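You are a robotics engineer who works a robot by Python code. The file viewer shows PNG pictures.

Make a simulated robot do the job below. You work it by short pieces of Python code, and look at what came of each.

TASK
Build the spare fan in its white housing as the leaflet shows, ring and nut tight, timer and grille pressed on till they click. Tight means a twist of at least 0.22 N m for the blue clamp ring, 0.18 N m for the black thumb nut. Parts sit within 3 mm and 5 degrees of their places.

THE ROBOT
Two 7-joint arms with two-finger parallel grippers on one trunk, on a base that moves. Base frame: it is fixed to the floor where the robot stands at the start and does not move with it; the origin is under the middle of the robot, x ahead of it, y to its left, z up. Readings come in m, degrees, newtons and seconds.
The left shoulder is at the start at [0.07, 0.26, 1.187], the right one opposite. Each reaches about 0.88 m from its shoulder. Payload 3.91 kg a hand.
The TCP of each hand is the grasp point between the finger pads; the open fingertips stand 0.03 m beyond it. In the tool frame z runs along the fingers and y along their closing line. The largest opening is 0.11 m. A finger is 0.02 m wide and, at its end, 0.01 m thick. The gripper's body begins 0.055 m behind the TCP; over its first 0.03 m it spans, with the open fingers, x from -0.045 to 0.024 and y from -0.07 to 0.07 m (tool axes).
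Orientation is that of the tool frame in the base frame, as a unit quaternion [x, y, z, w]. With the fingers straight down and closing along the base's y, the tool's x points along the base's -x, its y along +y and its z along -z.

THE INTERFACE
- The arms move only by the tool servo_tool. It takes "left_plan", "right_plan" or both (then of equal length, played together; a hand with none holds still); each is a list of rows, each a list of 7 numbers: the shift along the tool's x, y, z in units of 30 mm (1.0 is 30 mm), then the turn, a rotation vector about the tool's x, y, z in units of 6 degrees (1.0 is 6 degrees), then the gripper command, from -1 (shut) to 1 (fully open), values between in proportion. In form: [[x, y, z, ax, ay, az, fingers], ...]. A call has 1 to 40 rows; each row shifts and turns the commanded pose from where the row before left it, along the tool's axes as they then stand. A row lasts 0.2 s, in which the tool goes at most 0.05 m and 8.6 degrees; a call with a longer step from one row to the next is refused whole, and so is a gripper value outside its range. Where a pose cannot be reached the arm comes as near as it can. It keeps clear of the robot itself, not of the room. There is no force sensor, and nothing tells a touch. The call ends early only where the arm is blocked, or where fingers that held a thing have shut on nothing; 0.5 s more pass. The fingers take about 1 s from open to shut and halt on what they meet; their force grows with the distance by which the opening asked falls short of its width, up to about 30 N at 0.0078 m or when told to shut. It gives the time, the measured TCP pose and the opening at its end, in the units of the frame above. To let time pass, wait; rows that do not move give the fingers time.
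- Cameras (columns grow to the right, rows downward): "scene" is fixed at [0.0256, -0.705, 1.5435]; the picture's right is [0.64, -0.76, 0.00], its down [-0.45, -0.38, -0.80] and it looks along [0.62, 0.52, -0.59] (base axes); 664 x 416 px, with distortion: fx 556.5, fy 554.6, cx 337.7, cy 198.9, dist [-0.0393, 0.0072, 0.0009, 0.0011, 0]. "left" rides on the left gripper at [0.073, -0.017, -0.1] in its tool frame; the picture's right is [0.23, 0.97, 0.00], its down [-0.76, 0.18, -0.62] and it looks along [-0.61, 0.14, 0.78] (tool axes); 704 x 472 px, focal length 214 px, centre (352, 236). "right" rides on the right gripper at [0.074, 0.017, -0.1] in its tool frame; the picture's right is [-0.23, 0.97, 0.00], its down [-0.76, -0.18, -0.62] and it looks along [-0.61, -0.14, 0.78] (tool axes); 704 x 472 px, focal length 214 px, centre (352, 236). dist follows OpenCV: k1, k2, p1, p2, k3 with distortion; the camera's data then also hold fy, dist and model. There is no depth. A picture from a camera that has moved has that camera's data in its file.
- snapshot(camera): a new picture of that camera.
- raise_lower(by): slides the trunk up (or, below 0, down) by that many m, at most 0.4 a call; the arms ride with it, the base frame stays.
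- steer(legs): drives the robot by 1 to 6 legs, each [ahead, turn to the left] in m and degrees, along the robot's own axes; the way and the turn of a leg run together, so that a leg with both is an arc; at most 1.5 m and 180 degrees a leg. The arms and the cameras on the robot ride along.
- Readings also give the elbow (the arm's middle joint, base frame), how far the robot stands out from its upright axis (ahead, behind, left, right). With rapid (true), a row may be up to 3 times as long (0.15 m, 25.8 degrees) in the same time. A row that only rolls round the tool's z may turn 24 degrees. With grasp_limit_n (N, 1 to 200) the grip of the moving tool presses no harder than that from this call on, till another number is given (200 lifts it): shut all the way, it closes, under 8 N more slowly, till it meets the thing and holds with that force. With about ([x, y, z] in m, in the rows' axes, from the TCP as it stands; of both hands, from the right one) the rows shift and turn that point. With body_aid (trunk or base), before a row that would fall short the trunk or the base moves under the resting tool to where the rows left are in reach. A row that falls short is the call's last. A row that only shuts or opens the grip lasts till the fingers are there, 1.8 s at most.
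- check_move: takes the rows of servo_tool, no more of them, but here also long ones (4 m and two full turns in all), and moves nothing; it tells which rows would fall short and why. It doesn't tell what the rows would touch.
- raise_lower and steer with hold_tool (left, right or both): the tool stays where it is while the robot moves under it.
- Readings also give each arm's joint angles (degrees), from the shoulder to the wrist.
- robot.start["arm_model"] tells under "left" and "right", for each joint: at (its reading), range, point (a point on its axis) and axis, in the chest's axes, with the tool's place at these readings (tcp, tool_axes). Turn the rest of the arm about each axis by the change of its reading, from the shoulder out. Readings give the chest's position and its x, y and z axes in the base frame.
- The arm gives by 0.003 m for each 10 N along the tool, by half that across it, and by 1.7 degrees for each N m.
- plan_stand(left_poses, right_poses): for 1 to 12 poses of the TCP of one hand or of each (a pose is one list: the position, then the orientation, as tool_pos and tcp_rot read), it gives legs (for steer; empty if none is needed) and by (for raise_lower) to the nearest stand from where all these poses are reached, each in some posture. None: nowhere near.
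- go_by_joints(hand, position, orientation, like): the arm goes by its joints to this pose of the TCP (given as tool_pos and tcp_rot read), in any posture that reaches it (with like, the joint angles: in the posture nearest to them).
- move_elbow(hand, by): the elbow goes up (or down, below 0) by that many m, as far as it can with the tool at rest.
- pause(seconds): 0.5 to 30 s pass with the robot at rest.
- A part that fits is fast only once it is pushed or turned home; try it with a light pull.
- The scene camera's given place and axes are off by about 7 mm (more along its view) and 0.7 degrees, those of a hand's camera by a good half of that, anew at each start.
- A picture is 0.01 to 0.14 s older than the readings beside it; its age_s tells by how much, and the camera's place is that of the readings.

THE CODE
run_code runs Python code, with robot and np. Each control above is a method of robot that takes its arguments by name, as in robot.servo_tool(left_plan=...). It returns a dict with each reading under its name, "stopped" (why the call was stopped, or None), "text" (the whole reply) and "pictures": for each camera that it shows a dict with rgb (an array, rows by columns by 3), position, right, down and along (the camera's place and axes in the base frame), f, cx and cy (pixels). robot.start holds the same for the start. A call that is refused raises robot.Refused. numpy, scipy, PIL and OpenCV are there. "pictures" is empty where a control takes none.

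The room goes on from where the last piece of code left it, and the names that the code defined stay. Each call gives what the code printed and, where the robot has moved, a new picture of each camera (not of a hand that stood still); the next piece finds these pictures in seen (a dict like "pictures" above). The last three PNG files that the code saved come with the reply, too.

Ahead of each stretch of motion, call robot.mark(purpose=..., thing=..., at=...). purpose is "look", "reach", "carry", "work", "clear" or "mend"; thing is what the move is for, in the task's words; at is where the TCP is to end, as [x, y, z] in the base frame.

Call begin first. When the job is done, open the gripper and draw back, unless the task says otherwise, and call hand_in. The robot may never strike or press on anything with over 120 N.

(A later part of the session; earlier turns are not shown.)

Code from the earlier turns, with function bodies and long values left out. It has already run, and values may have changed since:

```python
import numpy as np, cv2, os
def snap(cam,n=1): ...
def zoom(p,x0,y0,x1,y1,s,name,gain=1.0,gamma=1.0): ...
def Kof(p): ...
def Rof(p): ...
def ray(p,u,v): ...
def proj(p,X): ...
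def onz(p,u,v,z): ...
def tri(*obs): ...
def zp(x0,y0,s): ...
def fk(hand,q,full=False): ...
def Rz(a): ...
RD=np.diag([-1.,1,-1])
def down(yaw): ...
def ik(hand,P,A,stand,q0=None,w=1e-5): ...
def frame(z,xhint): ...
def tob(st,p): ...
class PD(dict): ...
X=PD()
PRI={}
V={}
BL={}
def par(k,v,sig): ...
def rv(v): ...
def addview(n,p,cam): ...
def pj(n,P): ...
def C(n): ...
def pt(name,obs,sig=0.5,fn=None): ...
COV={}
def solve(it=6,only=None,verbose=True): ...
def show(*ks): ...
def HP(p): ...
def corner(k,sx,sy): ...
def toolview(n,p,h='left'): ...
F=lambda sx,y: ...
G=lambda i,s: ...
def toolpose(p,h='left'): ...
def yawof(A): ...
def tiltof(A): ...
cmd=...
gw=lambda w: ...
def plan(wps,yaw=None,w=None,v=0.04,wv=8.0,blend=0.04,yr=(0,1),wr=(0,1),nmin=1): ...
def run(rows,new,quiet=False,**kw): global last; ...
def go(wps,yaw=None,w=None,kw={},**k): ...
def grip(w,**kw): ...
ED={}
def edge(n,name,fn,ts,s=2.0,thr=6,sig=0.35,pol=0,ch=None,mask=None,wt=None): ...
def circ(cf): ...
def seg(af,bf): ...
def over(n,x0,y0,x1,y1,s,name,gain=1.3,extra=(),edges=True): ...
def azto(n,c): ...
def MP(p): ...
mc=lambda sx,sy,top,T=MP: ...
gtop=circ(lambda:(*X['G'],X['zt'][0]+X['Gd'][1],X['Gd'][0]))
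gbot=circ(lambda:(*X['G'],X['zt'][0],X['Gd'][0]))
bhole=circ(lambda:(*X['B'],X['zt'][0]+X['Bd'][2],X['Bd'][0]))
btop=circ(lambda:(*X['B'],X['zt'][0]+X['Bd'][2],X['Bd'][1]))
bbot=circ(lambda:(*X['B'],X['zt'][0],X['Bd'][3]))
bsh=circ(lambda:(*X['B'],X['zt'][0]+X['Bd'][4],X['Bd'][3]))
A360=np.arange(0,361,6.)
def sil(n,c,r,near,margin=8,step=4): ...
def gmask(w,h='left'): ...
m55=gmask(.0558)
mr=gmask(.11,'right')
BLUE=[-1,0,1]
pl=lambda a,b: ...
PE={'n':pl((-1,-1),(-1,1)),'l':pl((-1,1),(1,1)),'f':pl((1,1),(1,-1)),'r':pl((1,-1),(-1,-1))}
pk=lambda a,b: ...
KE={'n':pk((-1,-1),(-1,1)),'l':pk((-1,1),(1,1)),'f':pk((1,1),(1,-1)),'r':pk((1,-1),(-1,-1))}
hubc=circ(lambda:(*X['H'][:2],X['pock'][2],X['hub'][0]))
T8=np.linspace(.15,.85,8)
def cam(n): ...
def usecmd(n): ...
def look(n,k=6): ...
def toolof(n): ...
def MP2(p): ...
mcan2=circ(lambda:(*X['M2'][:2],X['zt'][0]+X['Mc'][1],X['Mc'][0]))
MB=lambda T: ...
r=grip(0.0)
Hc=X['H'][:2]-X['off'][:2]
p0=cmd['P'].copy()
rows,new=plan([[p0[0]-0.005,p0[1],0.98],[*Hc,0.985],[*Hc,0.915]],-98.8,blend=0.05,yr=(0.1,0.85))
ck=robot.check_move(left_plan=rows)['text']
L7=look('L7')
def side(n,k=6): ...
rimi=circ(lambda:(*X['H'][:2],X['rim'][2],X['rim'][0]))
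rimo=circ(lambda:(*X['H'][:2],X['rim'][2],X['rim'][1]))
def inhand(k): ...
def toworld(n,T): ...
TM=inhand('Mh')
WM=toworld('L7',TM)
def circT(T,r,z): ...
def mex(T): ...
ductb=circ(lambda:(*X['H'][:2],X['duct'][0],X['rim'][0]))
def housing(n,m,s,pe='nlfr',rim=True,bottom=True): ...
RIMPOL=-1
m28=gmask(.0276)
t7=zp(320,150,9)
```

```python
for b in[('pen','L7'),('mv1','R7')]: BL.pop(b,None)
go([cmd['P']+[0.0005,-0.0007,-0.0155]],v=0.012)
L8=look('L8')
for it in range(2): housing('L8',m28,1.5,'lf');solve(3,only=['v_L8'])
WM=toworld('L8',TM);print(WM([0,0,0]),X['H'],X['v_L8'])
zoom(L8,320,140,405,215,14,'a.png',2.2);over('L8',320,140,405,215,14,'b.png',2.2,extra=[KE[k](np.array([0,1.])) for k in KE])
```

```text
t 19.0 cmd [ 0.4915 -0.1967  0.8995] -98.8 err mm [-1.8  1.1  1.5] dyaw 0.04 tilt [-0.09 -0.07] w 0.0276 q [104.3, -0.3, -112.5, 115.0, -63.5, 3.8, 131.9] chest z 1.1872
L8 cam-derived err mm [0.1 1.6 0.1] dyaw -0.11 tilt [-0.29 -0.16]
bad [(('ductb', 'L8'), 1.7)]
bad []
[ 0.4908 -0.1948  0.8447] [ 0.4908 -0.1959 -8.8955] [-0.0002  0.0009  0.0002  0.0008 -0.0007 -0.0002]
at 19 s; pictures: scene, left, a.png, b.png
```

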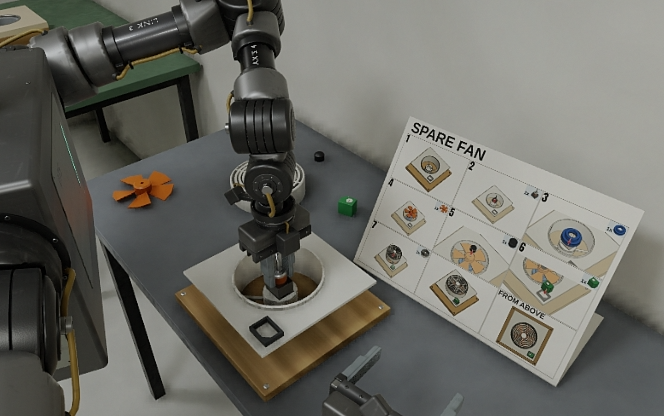

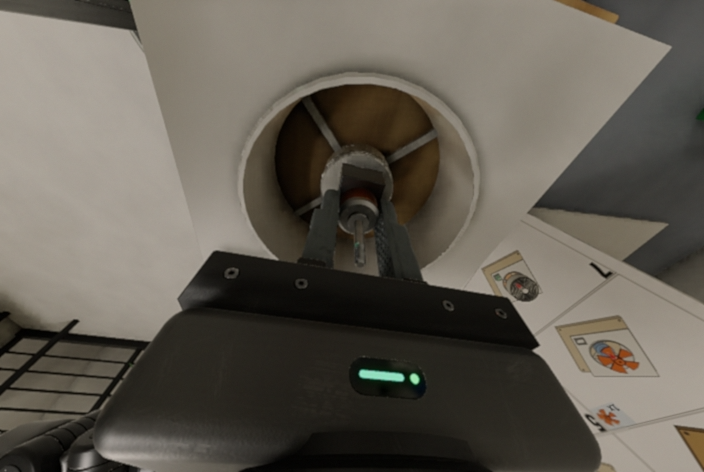

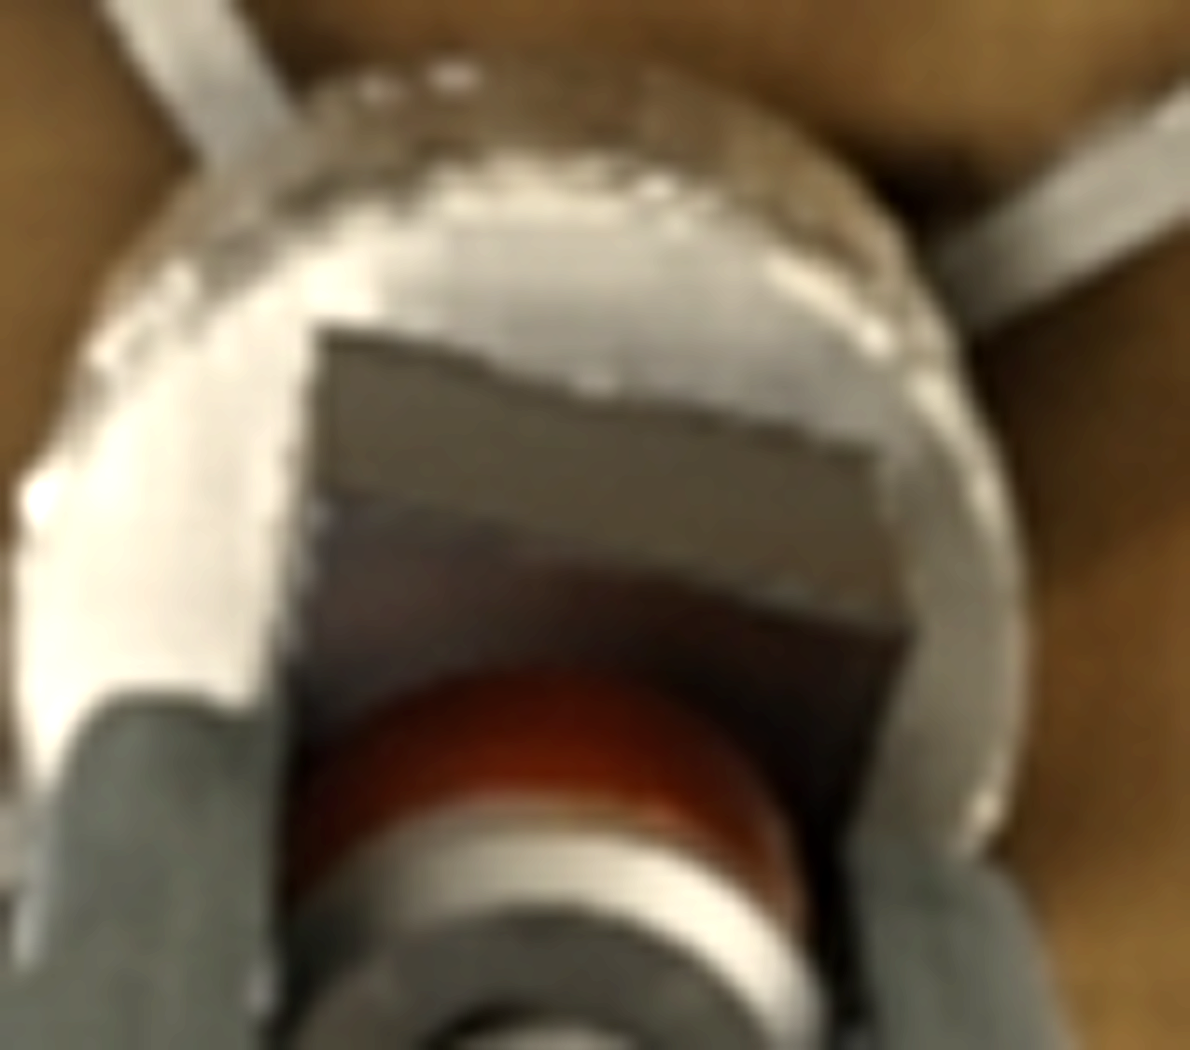

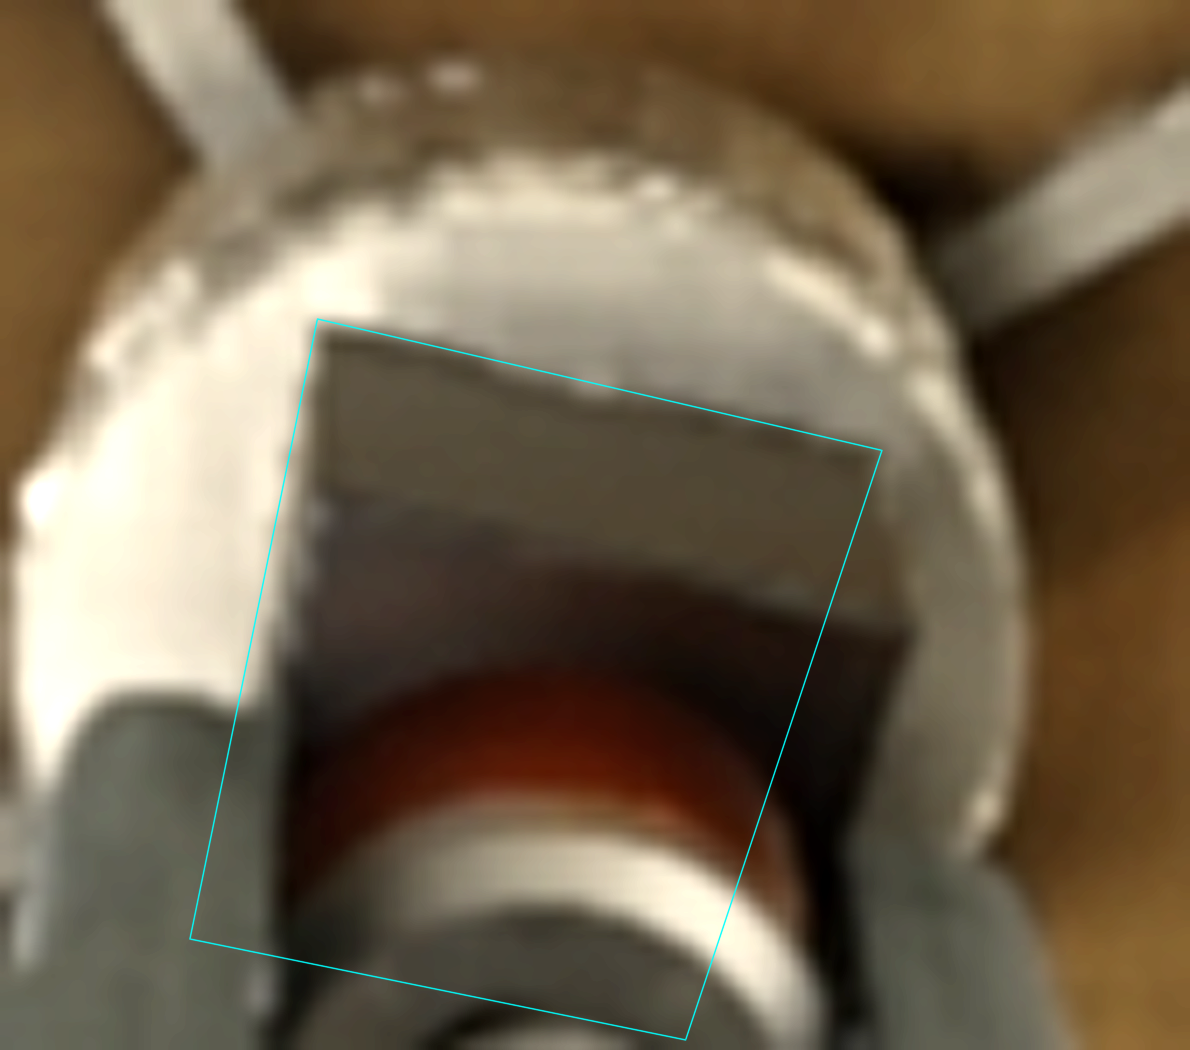

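```python
def track(n,m,pe='lf',rim=True,bottom=True,s0=3.0):
    PRI['v_'+n][1][:3]=0.003;PRI['v_'+n][1][3:]=0.0015
    for s in(s0,2,1.2): housing(n,m,s,pe,rim,bottom);solve(4,only=['v_'+n],verbose=False)
    P_,A_=toolof(n);print(n,'tool',P_,'dev mm',(X['v_'+n][:3]*1e3).round(2),'+-',(COV['v_'+n][:3]*1e3).round(2));return P_,A_
def steps(ds,dyaw=None,w=None,**kw):
    P=cmd['P'].copy();y=cmd['yaw'];rows=[];w=cmd['w'] if w is None else w
    for i,d in enumerate(ds):
        dy=0 if dyaw is None else dyaw[i];d=np.array(d,float)
        rows.append([float(a) for a in(*(down(y).T@d/0.03),0,0,-dy/6,gw(w))]);P+=d;y+=dy
    return run(rows,{'P':P,'yaw':y,'w':w},**kw)
track('L8',m28)
steps([[-0.0001,-0.0009,-0.0003],[0,0,-0.0012],[0,0,-0.002],[0,0,-0.0025]])
L9=look('L9');track('L9',m28)
zoom(np.hstack([L8['rgb'][140:280,320:405],L9['rgb'][140:280,320:405]]),0,0,170,140,8,'a.png',2.2)
```

```text
L8 tool [ 0.4911 -0.1949  0.9003] dev mm [-0.64  0.97  0.5 ] +- [0.19 0.15 0.11]
t 20.2 cmd [ 0.4914 -0.1976  0.8935] -98.8 err mm [-1.7  1.   0.7] dyaw -0.12 tilt [-0.25 -0.06] w 0.0276 q [103.4, -0.6, -113.0, 114.2, -63.4, 3.2, 131.4] chest z 1.1872
L9 cam-derived err mm [-1.   0.3 -0.3] dyaw -0.08 tilt [-0.23 -0.1 ]
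L9 tool [ 0.4913 -0.1965  0.8939] dev mm [-0.12  0.43 -0.03] +- [0.21 0.15 0.12]
at 20 s; pictures: scene, left, a.png
```

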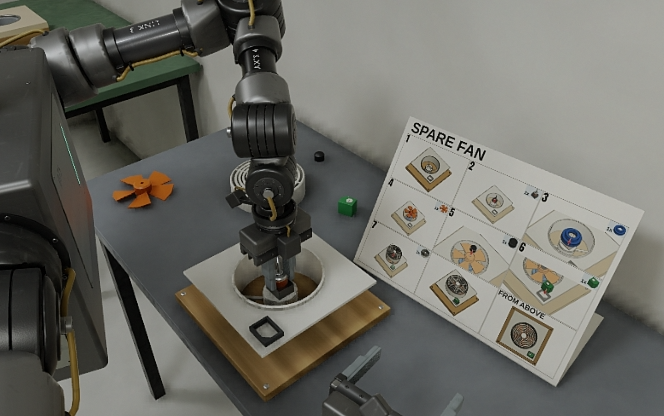

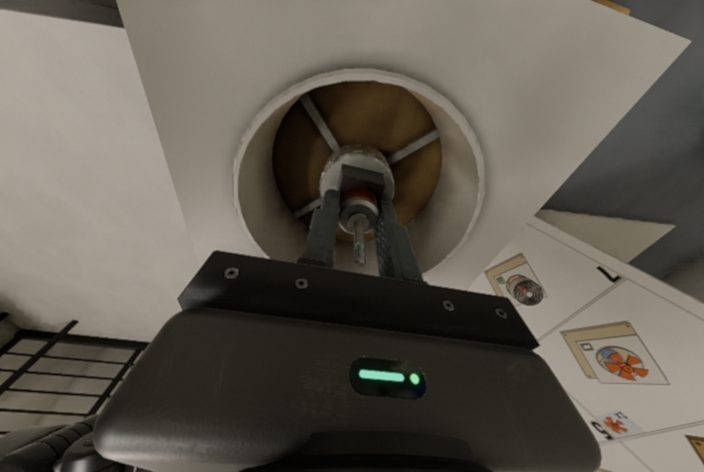

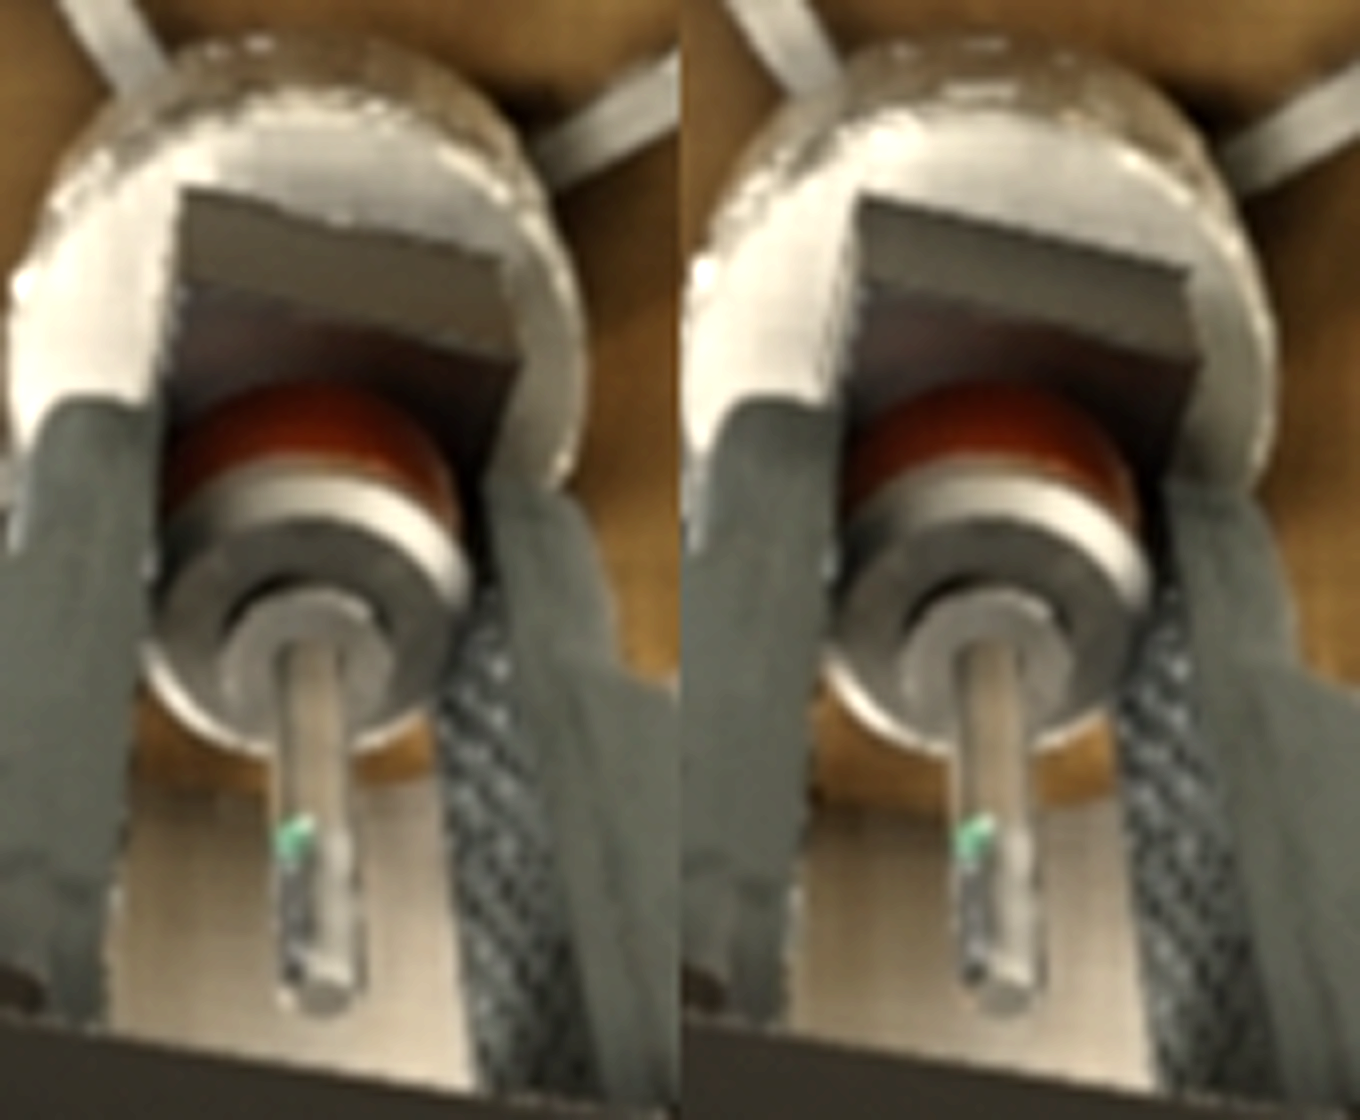

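```python
go([[*cmd['P'][:2],0.874]],v=0.006)
L10=look('L10');track('L10',m28)
zoom(np.hstack([L9['rgb'][140:280,320:405],L10['rgb'][140:280,320:405]]),0,0,170,140,8,'a.png',2.2)
```

```text
t 21.7 cmd [ 0.4914 -0.1976  0.874 ] -98.8 err mm [-1.1 -0.1  2. ] dyaw -0.12 tilt [0. 0.] w 0.0276 q [101.3, -1.2, -114.3, 113.1, -63.2, 1.0, 130.7] chest z 1.1874
L10 cam-derived err mm [-0.4 -0.7  0.8] dyaw -0.04 tilt [ 0.07 -0.11]
L10 tool [ 0.491  -0.1966  0.8756] dev mm [-0.25  0.34  1.17] +- [0.18 0.12 0.11]
at 22 s; pictures: scene, left, a.png
```

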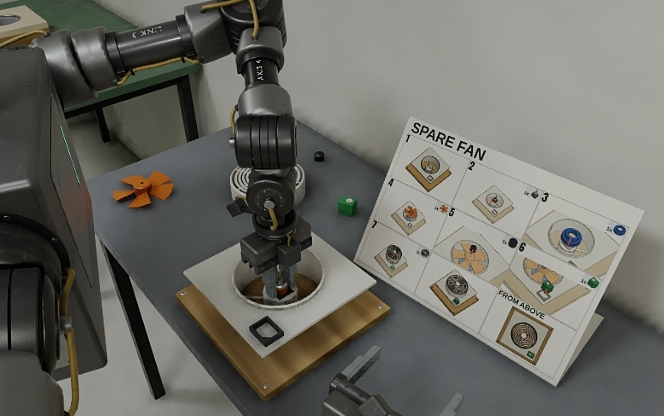

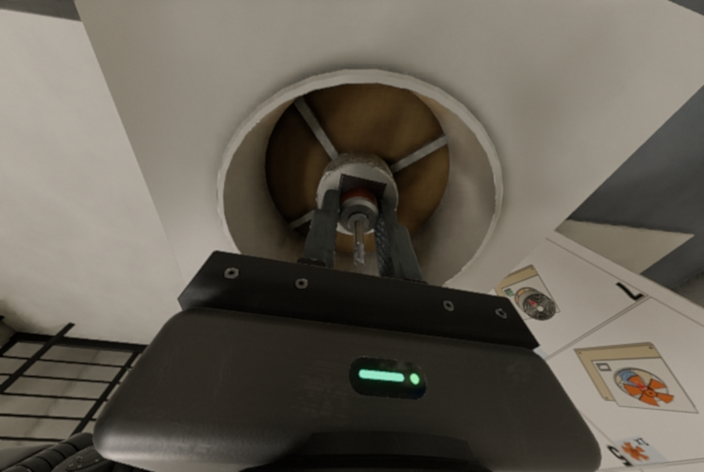

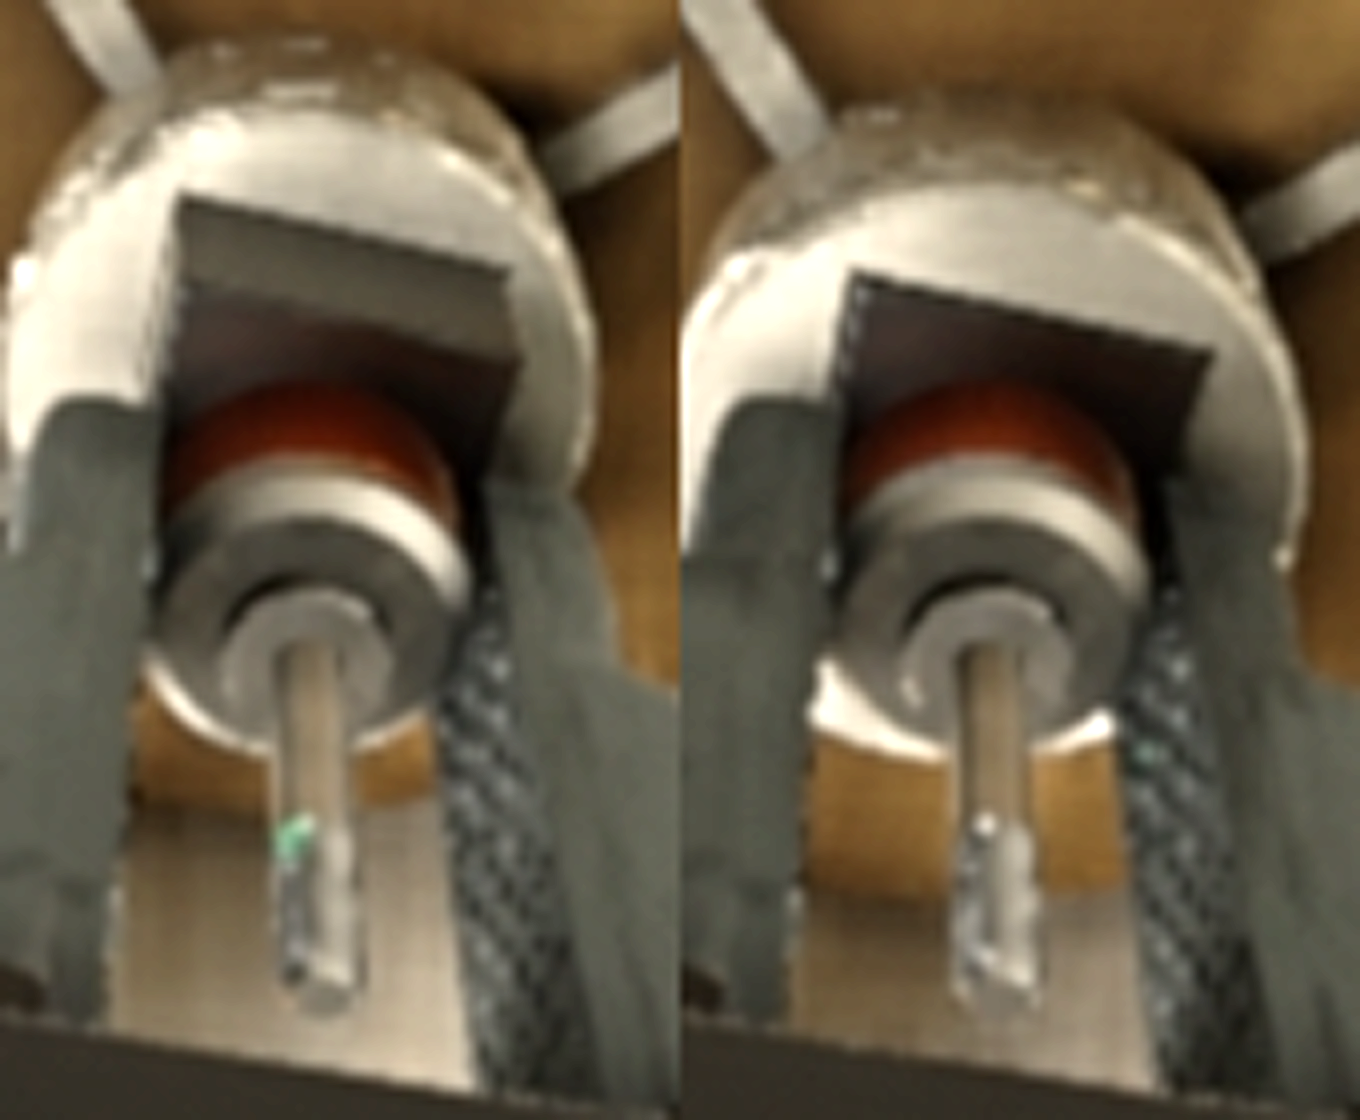

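```python
robot.mark(purpose='clear',thing='motor',at=[*cmd['P'][:2],0.96])
grip(0.045)
L11=look('L11')
Bc=X['B']-X['off'][:2]
robot.mark(purpose='reach',thing='blue clamp ring',at=[*Bc,0.8445])
rows,new=plan([[*cmd['P'][:2],0.975],[*Bc,0.93],[*Bc,0.875]],-80,0.075,blend=0.045,yr=(0.15,0.9),wr=(0.1,0.6))
ck=robot.check_move(left_plan=rows)['text'];print(len(rows),ck);assert 'every row' in ck
run(rows,new)
L12=look('L12');side('12')
ex=[f(A360) for f in(bhole,btop,bbot,bsh)]
over('L12',270,100,450,270,6,'a.png',1.5,extra=ex);zoom(V['S12'],240,235,325,320,10,'b.png',1.3);zoom(L11,320,150,400,280,9,'c.png',2.2)
```

```text
t 22.5 cmd [ 0.4914 -0.1976  0.874 ] -98.8 err mm [-1.4 -0.4  1.7] dyaw -0.12 tilt [0.09 0.07] w 0.0441 q [101.2, -1.2, -114.3, 113.0, -63.2, 1.0, 130.6] chest z 1.1872
L11 cam-derived err mm [ 0.1 -0.3  2. ] dyaw 0.01 tilt [ 0.04 -0.1 ]
22 every row is in reach
t 27.4 cmd [0.8867 0.3178 0.875 ] -80 err mm [-1.2 -0.8  0.2] dyaw -0.18 tilt [0.07 0.09] w 0.0753 q [98.9, 57.0, -126.6, 52.9, -68.8, 20.9, 35.5] chest z 1.1891
L12 cam-derived err mm [-0.2 -0.6  0.3] dyaw -0.08 tilt [0.12 0.08]
at 27 s; pictures: scene, left, a.png, b.png, c.png
```

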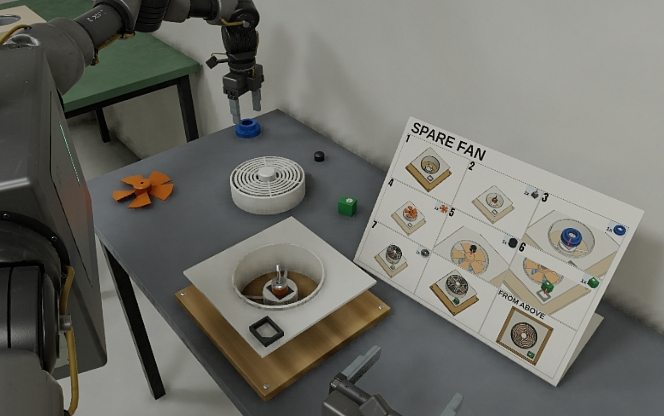

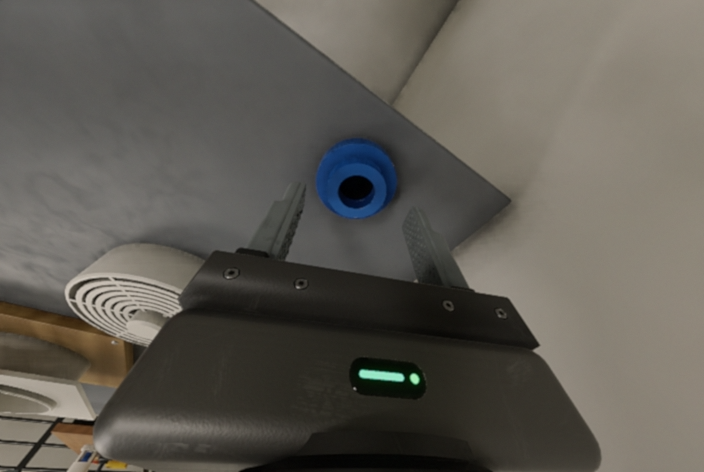

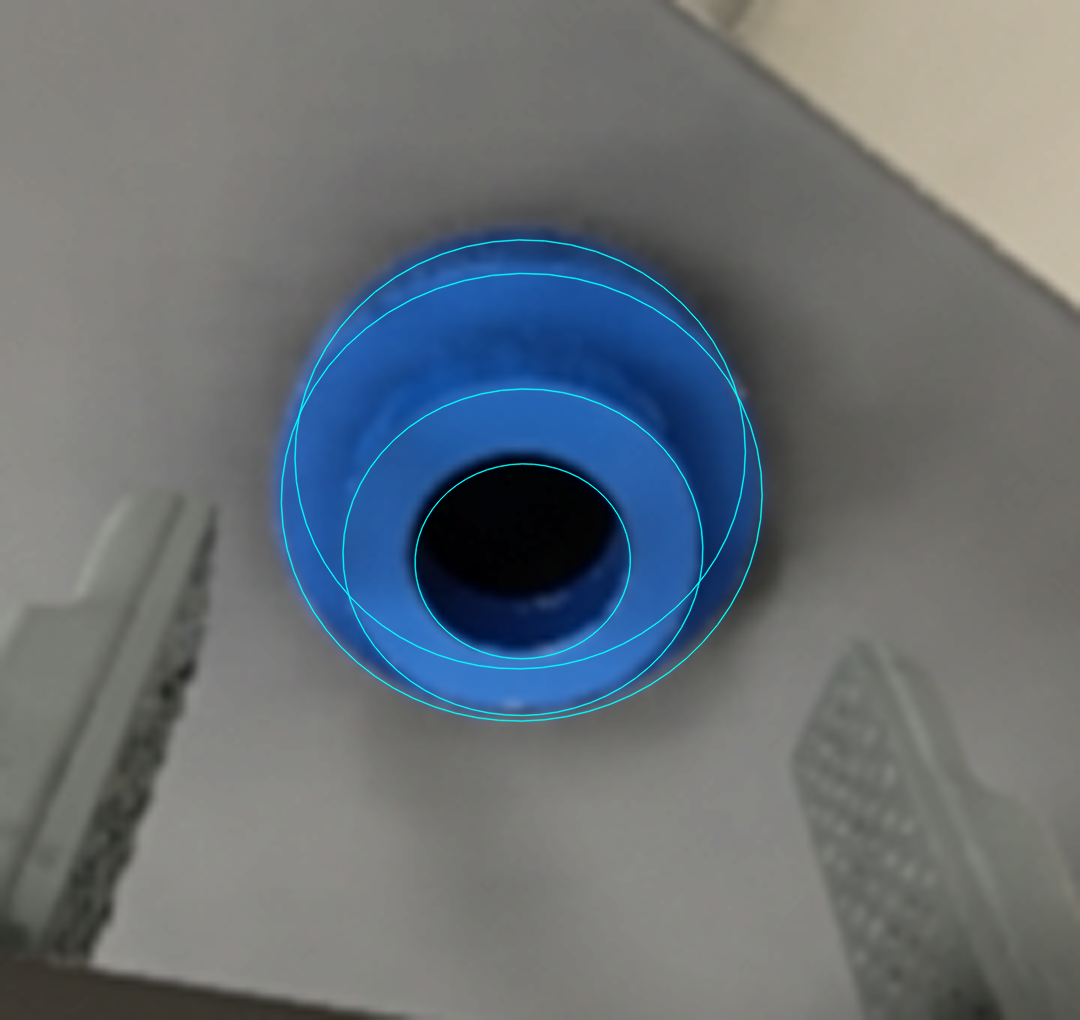

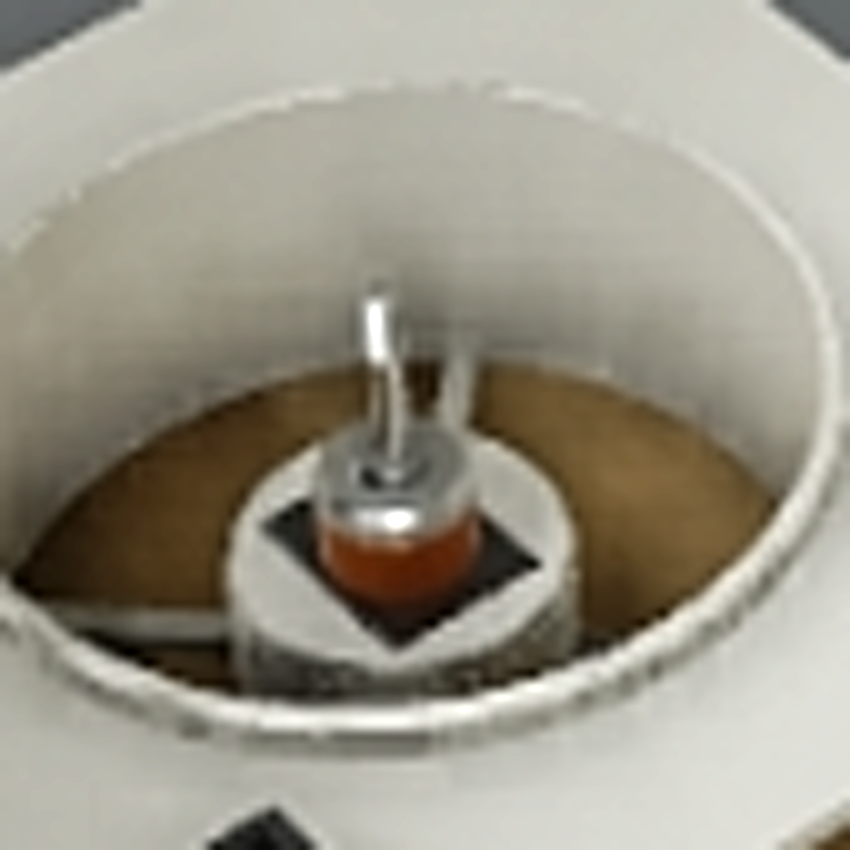

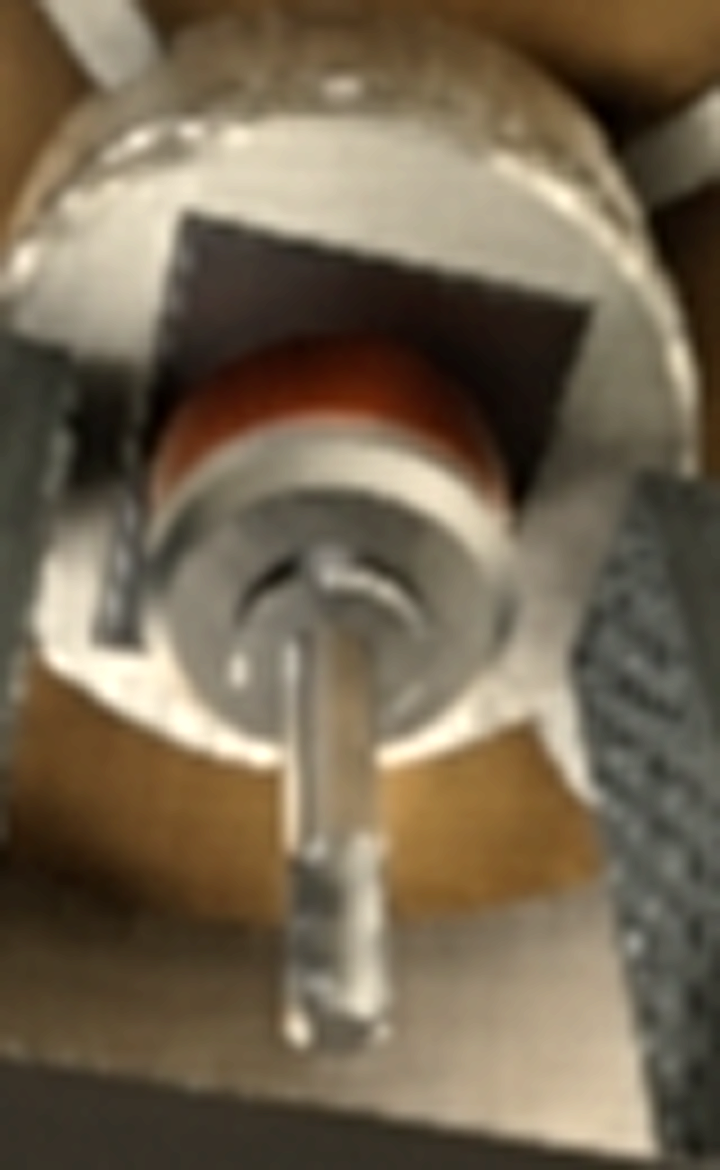

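```python
def ringfit(n,m,s):
    edge(n,'bhole',bhole,np.arange(0,360,15),s,mask=m,thr=4);edge(n,'bbot',bbot,sil(n,X['B'],.034,True,step=8),s,mask=m,ch=BLUE);edge(n,'btop',btop,np.arange(0,360,12),s,mask=m,thr=3)
PRI['v_L12'][1][:3]=0.0012;m75=gmask(.0753)
for s in(3,1.5,1.2):
    ringfit('L12',m75,s);n='L12'
    edge(n,'gbot',gbot,sil(n,X['G'],.084,True),s,mask=m75);edge(n,'gtop',gtop,sil(n,X['G'],.084,False),s,mask=m75)
    solve(3,verbose=s==1.2)
show('B','Bd','zt','v_L12','off','m_left')
P_,A_=toolof('L12');d=np.r_[X['B'],X['zt'][0]+X['Bd'][4]+0.0322]-P_;print(d)
go([cmd['P']+d],v=0.015)
L13=look('L13');PRI['v_L13'][1][:3]=0.002
for s in(3,1.5): ringfit('L13',m75,s);solve(3,only=['v_L13'])
P_,A_=toolof('L13');e=A_.T@(np.r_[X['B'],X['zt']]-P_);print('ring bottom in tool',e)
assert np.abs(e[:2]).max()<0.001 and len(ED[('bhole','L13')][2])>20
r=run([[0,0,0,0,0,0,-1]]*2,{'w':0.0})
L14=look('L14')
over('L14',270,120,450,280,6,'a.png',1.5,extra=[f(A360) for f in(bhole,btop,bbot,bsh)])
```

```text
bad [(('p_fl', 'L2'), 1.9), (('p_fl', 'L0'), 1.8), (('m3', 'S3'), 1.7), (('mtip', 'T7'), 2.2), (('hub1', 'L7'), 1.9)]
B [0.8859 0.3185] +- [0.0005 0.0004]
Bd [0.0144 0.0239 0.0286 0.0337 0.0155] +- [0.0001 0.0001 0.0002 0.0001 0.0004]
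zt [0.7976] +- [0.0006]
v_L12 [ 0.0007 -0.0008  0.0002  0.0003 -0.0001 -0.0008] +- [0.0004 0.0004 0.0004 0.0008 0.0009 0.0007]
off [-0.0005  0.0005  0.0004] +- [0.0003 0.0002 0.0003]
m_left [-0.0034 -0.0004 -0.0077  0.0018 -0.0038 -0.0039] +- [0.0002 0.0003 0.0004 0.0008 0.0008 0.0007]
[-0.001   0.0011 -0.0303]
t 28.5 cmd [0.8857 0.3188 0.8447] -80 err mm [-2.1  1.5  0.8] dyaw -0.02 tilt [0.22 0.26] w 0.0753 q [94.2, 56.7, -125.6, 51.7, -65.1, 20.9, 36.3] chest z 1.189
L13 cam-derived err mm [-1.7 -0.  -0.2] dyaw -0.12 tilt [0.13 0.12]
bad []
bad []
ring bottom in tool [-0.0007  0.0005  0.0471]
t 29.8 cmd [0.8857 0.3188 0.8447] -80 err mm [-1.6  0.7  1.9] dyaw -0.02 tilt [0.4  0.12] w 0.0574 q [94.3, 56.9, -125.4, 52.1, -65.1, 20.7, 36.4] chest z 1.1892
L14 cam-derived err mm [-1.3 -0.5  1. ] dyaw -0.06 tilt [ 0.32 -0.01]
at 30 s; pictures: scene, left, a.png
```

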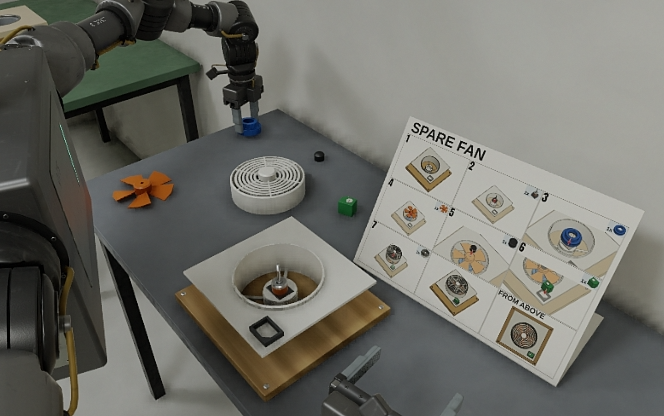

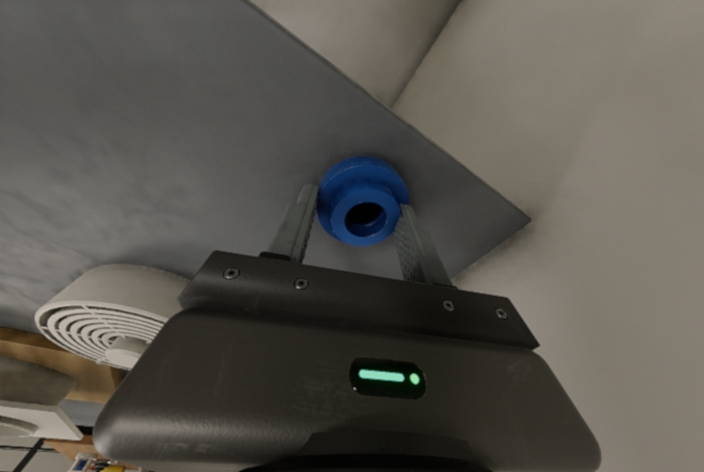

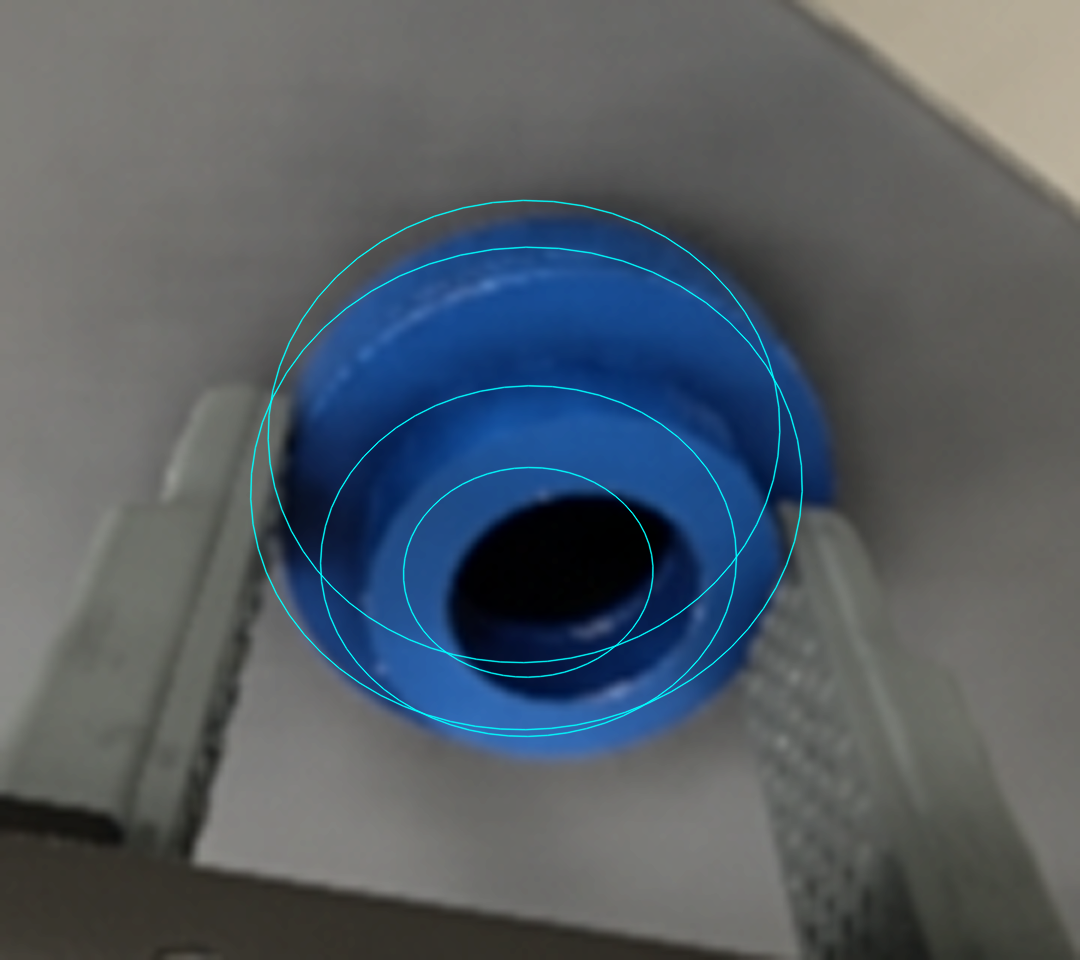

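```python
robot.mark(purpose='mend',thing='blue clamp ring',at=(cmd['P']+[0.005,-0.002,0.004]).tolist())
Ad=down(cmd['yaw']);dd=Ad@np.array([-0.002,0.005,0])
steps([[0,0,0],[0,0,0.002],dd/2+[0,0,0.002],dd/2],w=0.074)
L15=look('L15');PRI['v_L15'][1][:3]=0.0005;X['v_L15'][:]=X['v_L13'];PRI['v_L15'][0][:3]=X['v_L13'][:3]
par('B2',X['B']+dd[:2],1)
def ringc(cf): return dict(bhole=circ(lambda:(*cf()[:2],cf()[2]+X['Bd'][2],X['Bd'][0])),btop=circ(lambda:(*cf()[:2],cf()[2]+X['Bd'][2],X['Bd'][1])),bbot=circ(lambda:(*cf()[:2],cf()[2],X['Bd'][3])),bsh=circ(lambda:(*cf()[:2],cf()[2]+X['Bd'][4],X['Bd'][3])))
def ringfit(n,m,s,cf):
    c=ringc(cf)
    edge(n,'bhole',c['bhole'],np.arange(0,360,15),s,mask=m,thr=4);edge(n,'bbot',c['bbot'],sil(n,cf(),.034,True,step=8),s,mask=m,ch=BLUE);edge(n,'btop',c['btop'],np.arange(0,360,12),s,mask=m,thr=3)
cB2=lambda:np.r_[X['B2'],X['zt']]
for s in(4,2,1.2): ringfit('L15',m75,s,cB2);solve(4,only=['B2'])
P_,A_=toolof('L15');e=A_.T@(cB2()-P_);print('ring bottom in tool',e)
over('L15',270,120,450,280,6,'a.png',1.5,extra=[f(A360) for f in ringc(cB2).values()])
```

```text
t 31.3 cmd [0.891  0.3177 0.8487] -80 err mm [-1.7 -0.9  1.1] dyaw -0.02 tilt [ 0.25 -0.06] w 0.0744 q [94.2, 55.6, -125.9, 49.3, -65.5, 22.3, 35.3] chest z 1.1888
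L15 cam-derived err mm [ 0.1  0.7 -0.2] dyaw -0.11 tilt [ 0.29 -0.07]
bad [(('bbot', 'L15'), 4.2)]
bad []
bad []
ring bottom in tool [ 0.0008 -0.0024  0.0511]
at 31 s; pictures: scene, left, a.png
```

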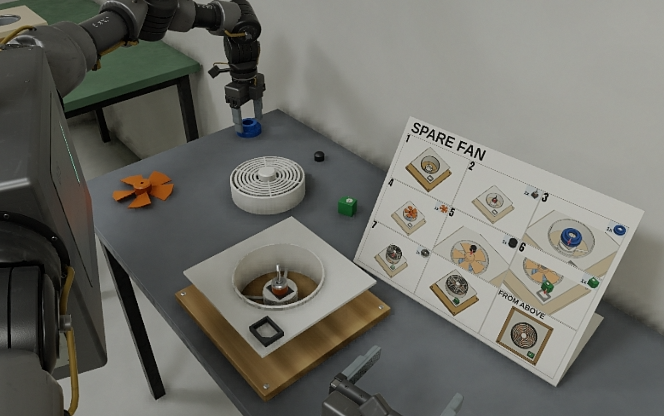

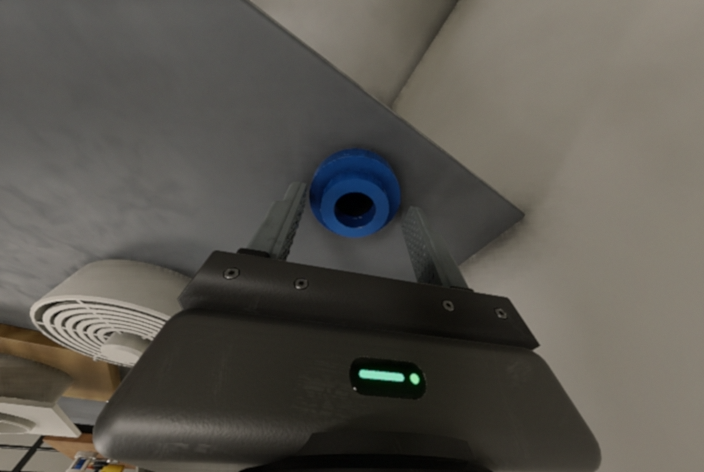

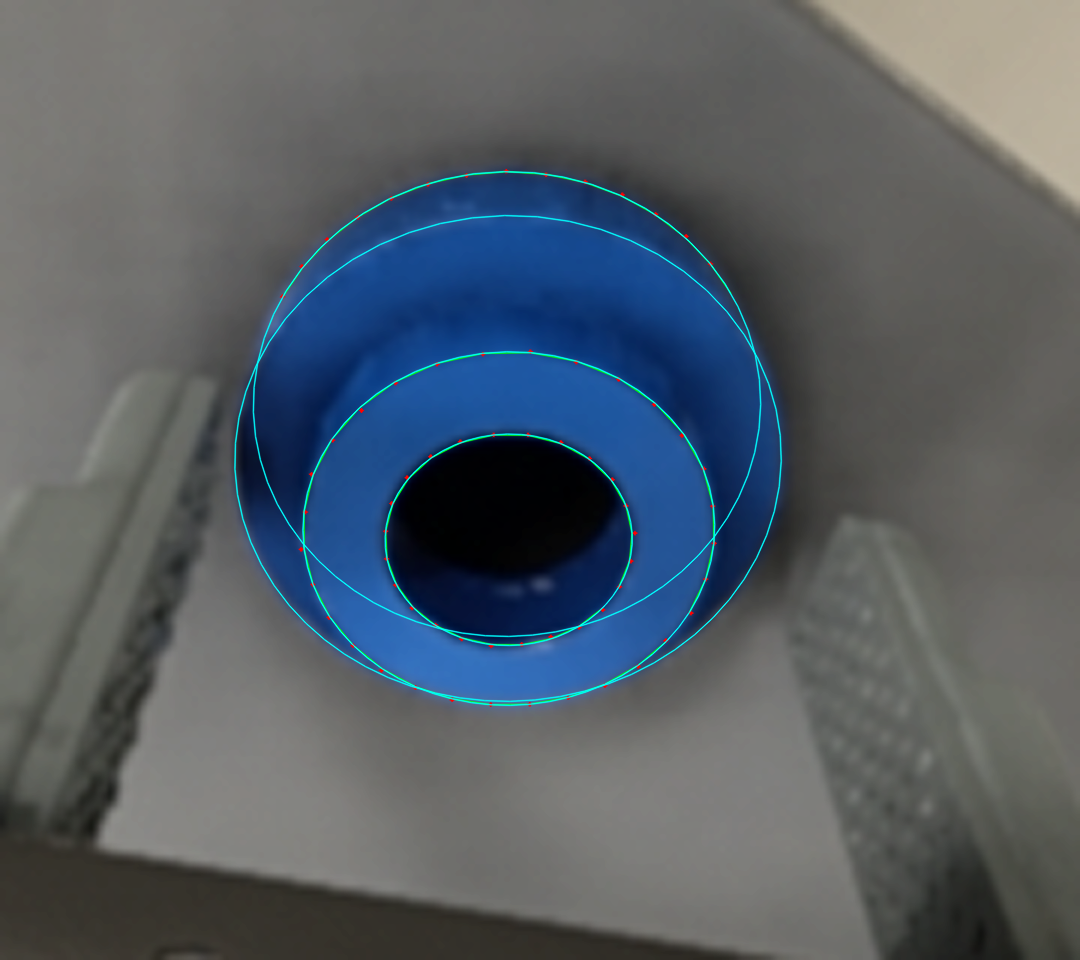

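```python
d=A_@np.array([e[0],e[1],0])
steps([d*0.6,d*0.4],w=0.062)
r=run([[0,0,0,0,0,0,-1]]*2,{'w':0.0})
L16=look('L16');toolview('T16',L16);m48=gmask(.047)
par('Bh',[0,0,0.051,0,0,0],np.r_[[0.003]*3,0.03,0.03,1e-4]);TB=inhand('Bh')
def ringT(T): return dict(bhole=circT(T,lambda:X['Bd'][0],lambda:X['Bd'][2]),btop=circT(T,lambda:X['Bd'][1],lambda:X['Bd'][2]),bbot=circT(T,lambda:X['Bd'][3],lambda:0))
def ringhand(n,k):
    c=ringT(inhand(k))
    for s in(3,2,1.2):
        edge(n,'bhole',c['bhole'],np.arange(0,360,10),s,mask=m48,thr=4,wt=24);edge(n,'btop',c['btop'],np.arange(0,360,10),s,mask=m48,thr=3);edge(n,'bbot',c['bbot'],np.arange(135,250,5),s,mask=m48,ch=BLUE);solve(4,only=[k],verbose=False)
    show(k)
ringhand('T16','Bh')
over('T16',270,120,450,280,6,'a.png',1.5)
```

```text
t 32.3 cmd [0.8885 0.3181 0.8487] -80 err mm [-1.1 -0.1  0.7] dyaw -0.02 tilt [0.32 0.03] w 0.0622 q [94.5, 56.2, -125.5, 50.7, -65.6, 21.4, 35.7] chest z 1.1888
t 33.3 cmd [0.8885 0.3181 0.8487] -80 err mm [-0.7 -0.1  0.7] dyaw -0.02 tilt [0.32 0.03] w 0.0459 q [94.4, 56.1, -125.6, 50.5, -65.6, 21.6, 35.7] chest z 1.1888
L16 cam-derived err mm [-0.7  0.6 -1.6] dyaw -0.06 tilt [ 0.34 -0.1 ]
Bh [ 0.0001  0.0001  0.0515  0.0066  0.0034 -0.    ] +- [0.0001 0.0002 0.0002 0.0063 0.0041 0.0001]
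at 33 s; pictures: scene, left, a.png
```

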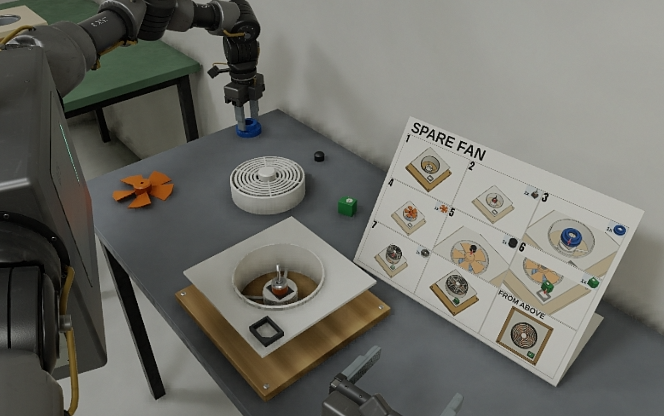

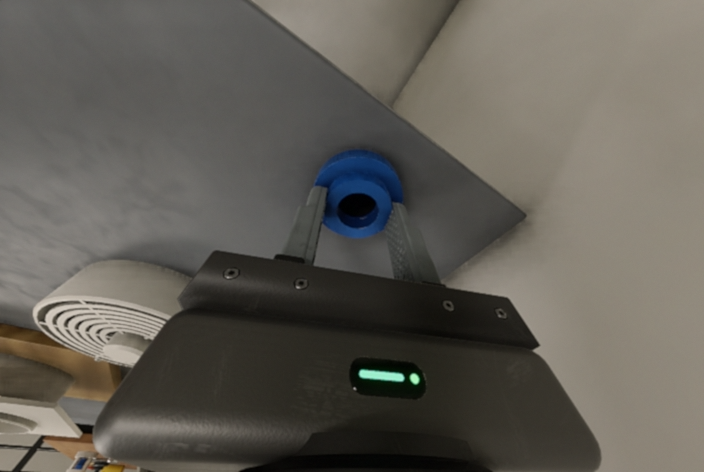

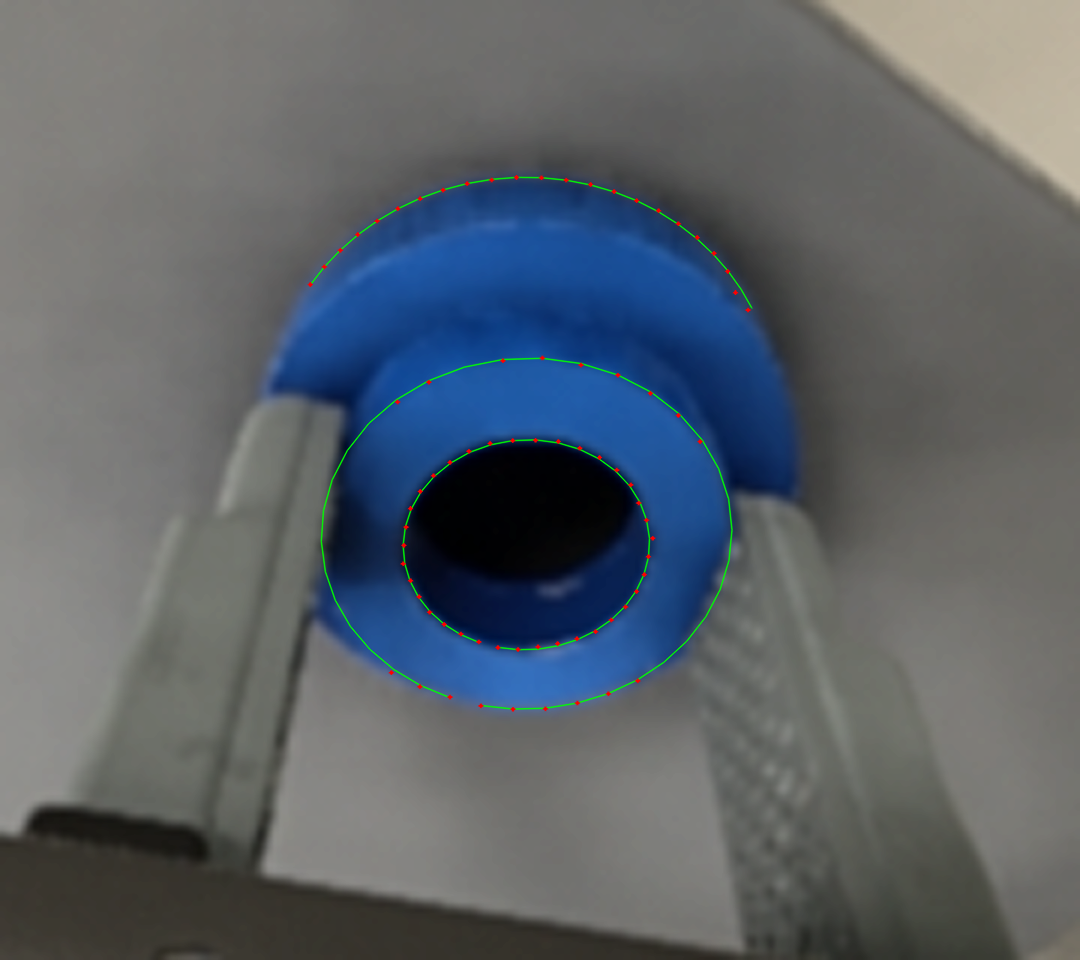

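```python
Hc=np.array([0.4912,-0.1968])
robot.mark(purpose='carry',thing='blue clamp ring',at=[*Hc,0.89])
p0=cmd['P'].copy()
rows,new=plan([[p0[0]-0.005,p0[1]-0.005,0.93],[*(Hc+[0.06,0.08]),0.995],[*Hc,0.995],[*Hc,0.910]],-68,blend=0.03,yr=(0.1,0.8))
ck=robot.check_move(left_plan=rows)['text'];print(len(rows),ck);assert 'every row' in ck
r=run(rows,new);print([l for l in r['text'].split('\n') if 'allow' in l])
L17=look('L17');toolview('T17',L17);track('L17',m48,'lf');ringhand('T17','Bh')
print(toworld('L17',TB)([0,0,0]),X['H'])
over('L17',140,0,660,290,3,'a.png',1.3)
```

```text
23 every row is in reach
t 38.4 cmd [ 0.4912 -0.1968  0.91  ] -68 err mm [-1.9  2.2 -0.8] dyaw -0.24 tilt [0. 0.] w 0.0459 q [104.2, 0.4, -110.2, 115.6, -65.9, 4.4, 162.8] chest z 1.1872
["left joints allow a turn about the tool's z of: [340.0, -10.0]"]
L17 cam-derived err mm [-1.5  2.2 -2. ] dyaw -0.26 tilt [-0.07 -0.06]
L17 tool [ 0.4897 -0.1945  0.9087] dev mm [-1.04  1.81 -1.78] +- [0.17 0.18 0.13]
Bh [-0.0001  0.0001  0.0518  0.0066  0.0017  0.    ] +- [0.0001 0.0001 0.0002 0.0049 0.0032 0.0001]
[ 0.4898 -0.1946  0.8569] [ 0.4906 -0.1961 -8.9356]
at 38 s; pictures: scene, left, a.png
```

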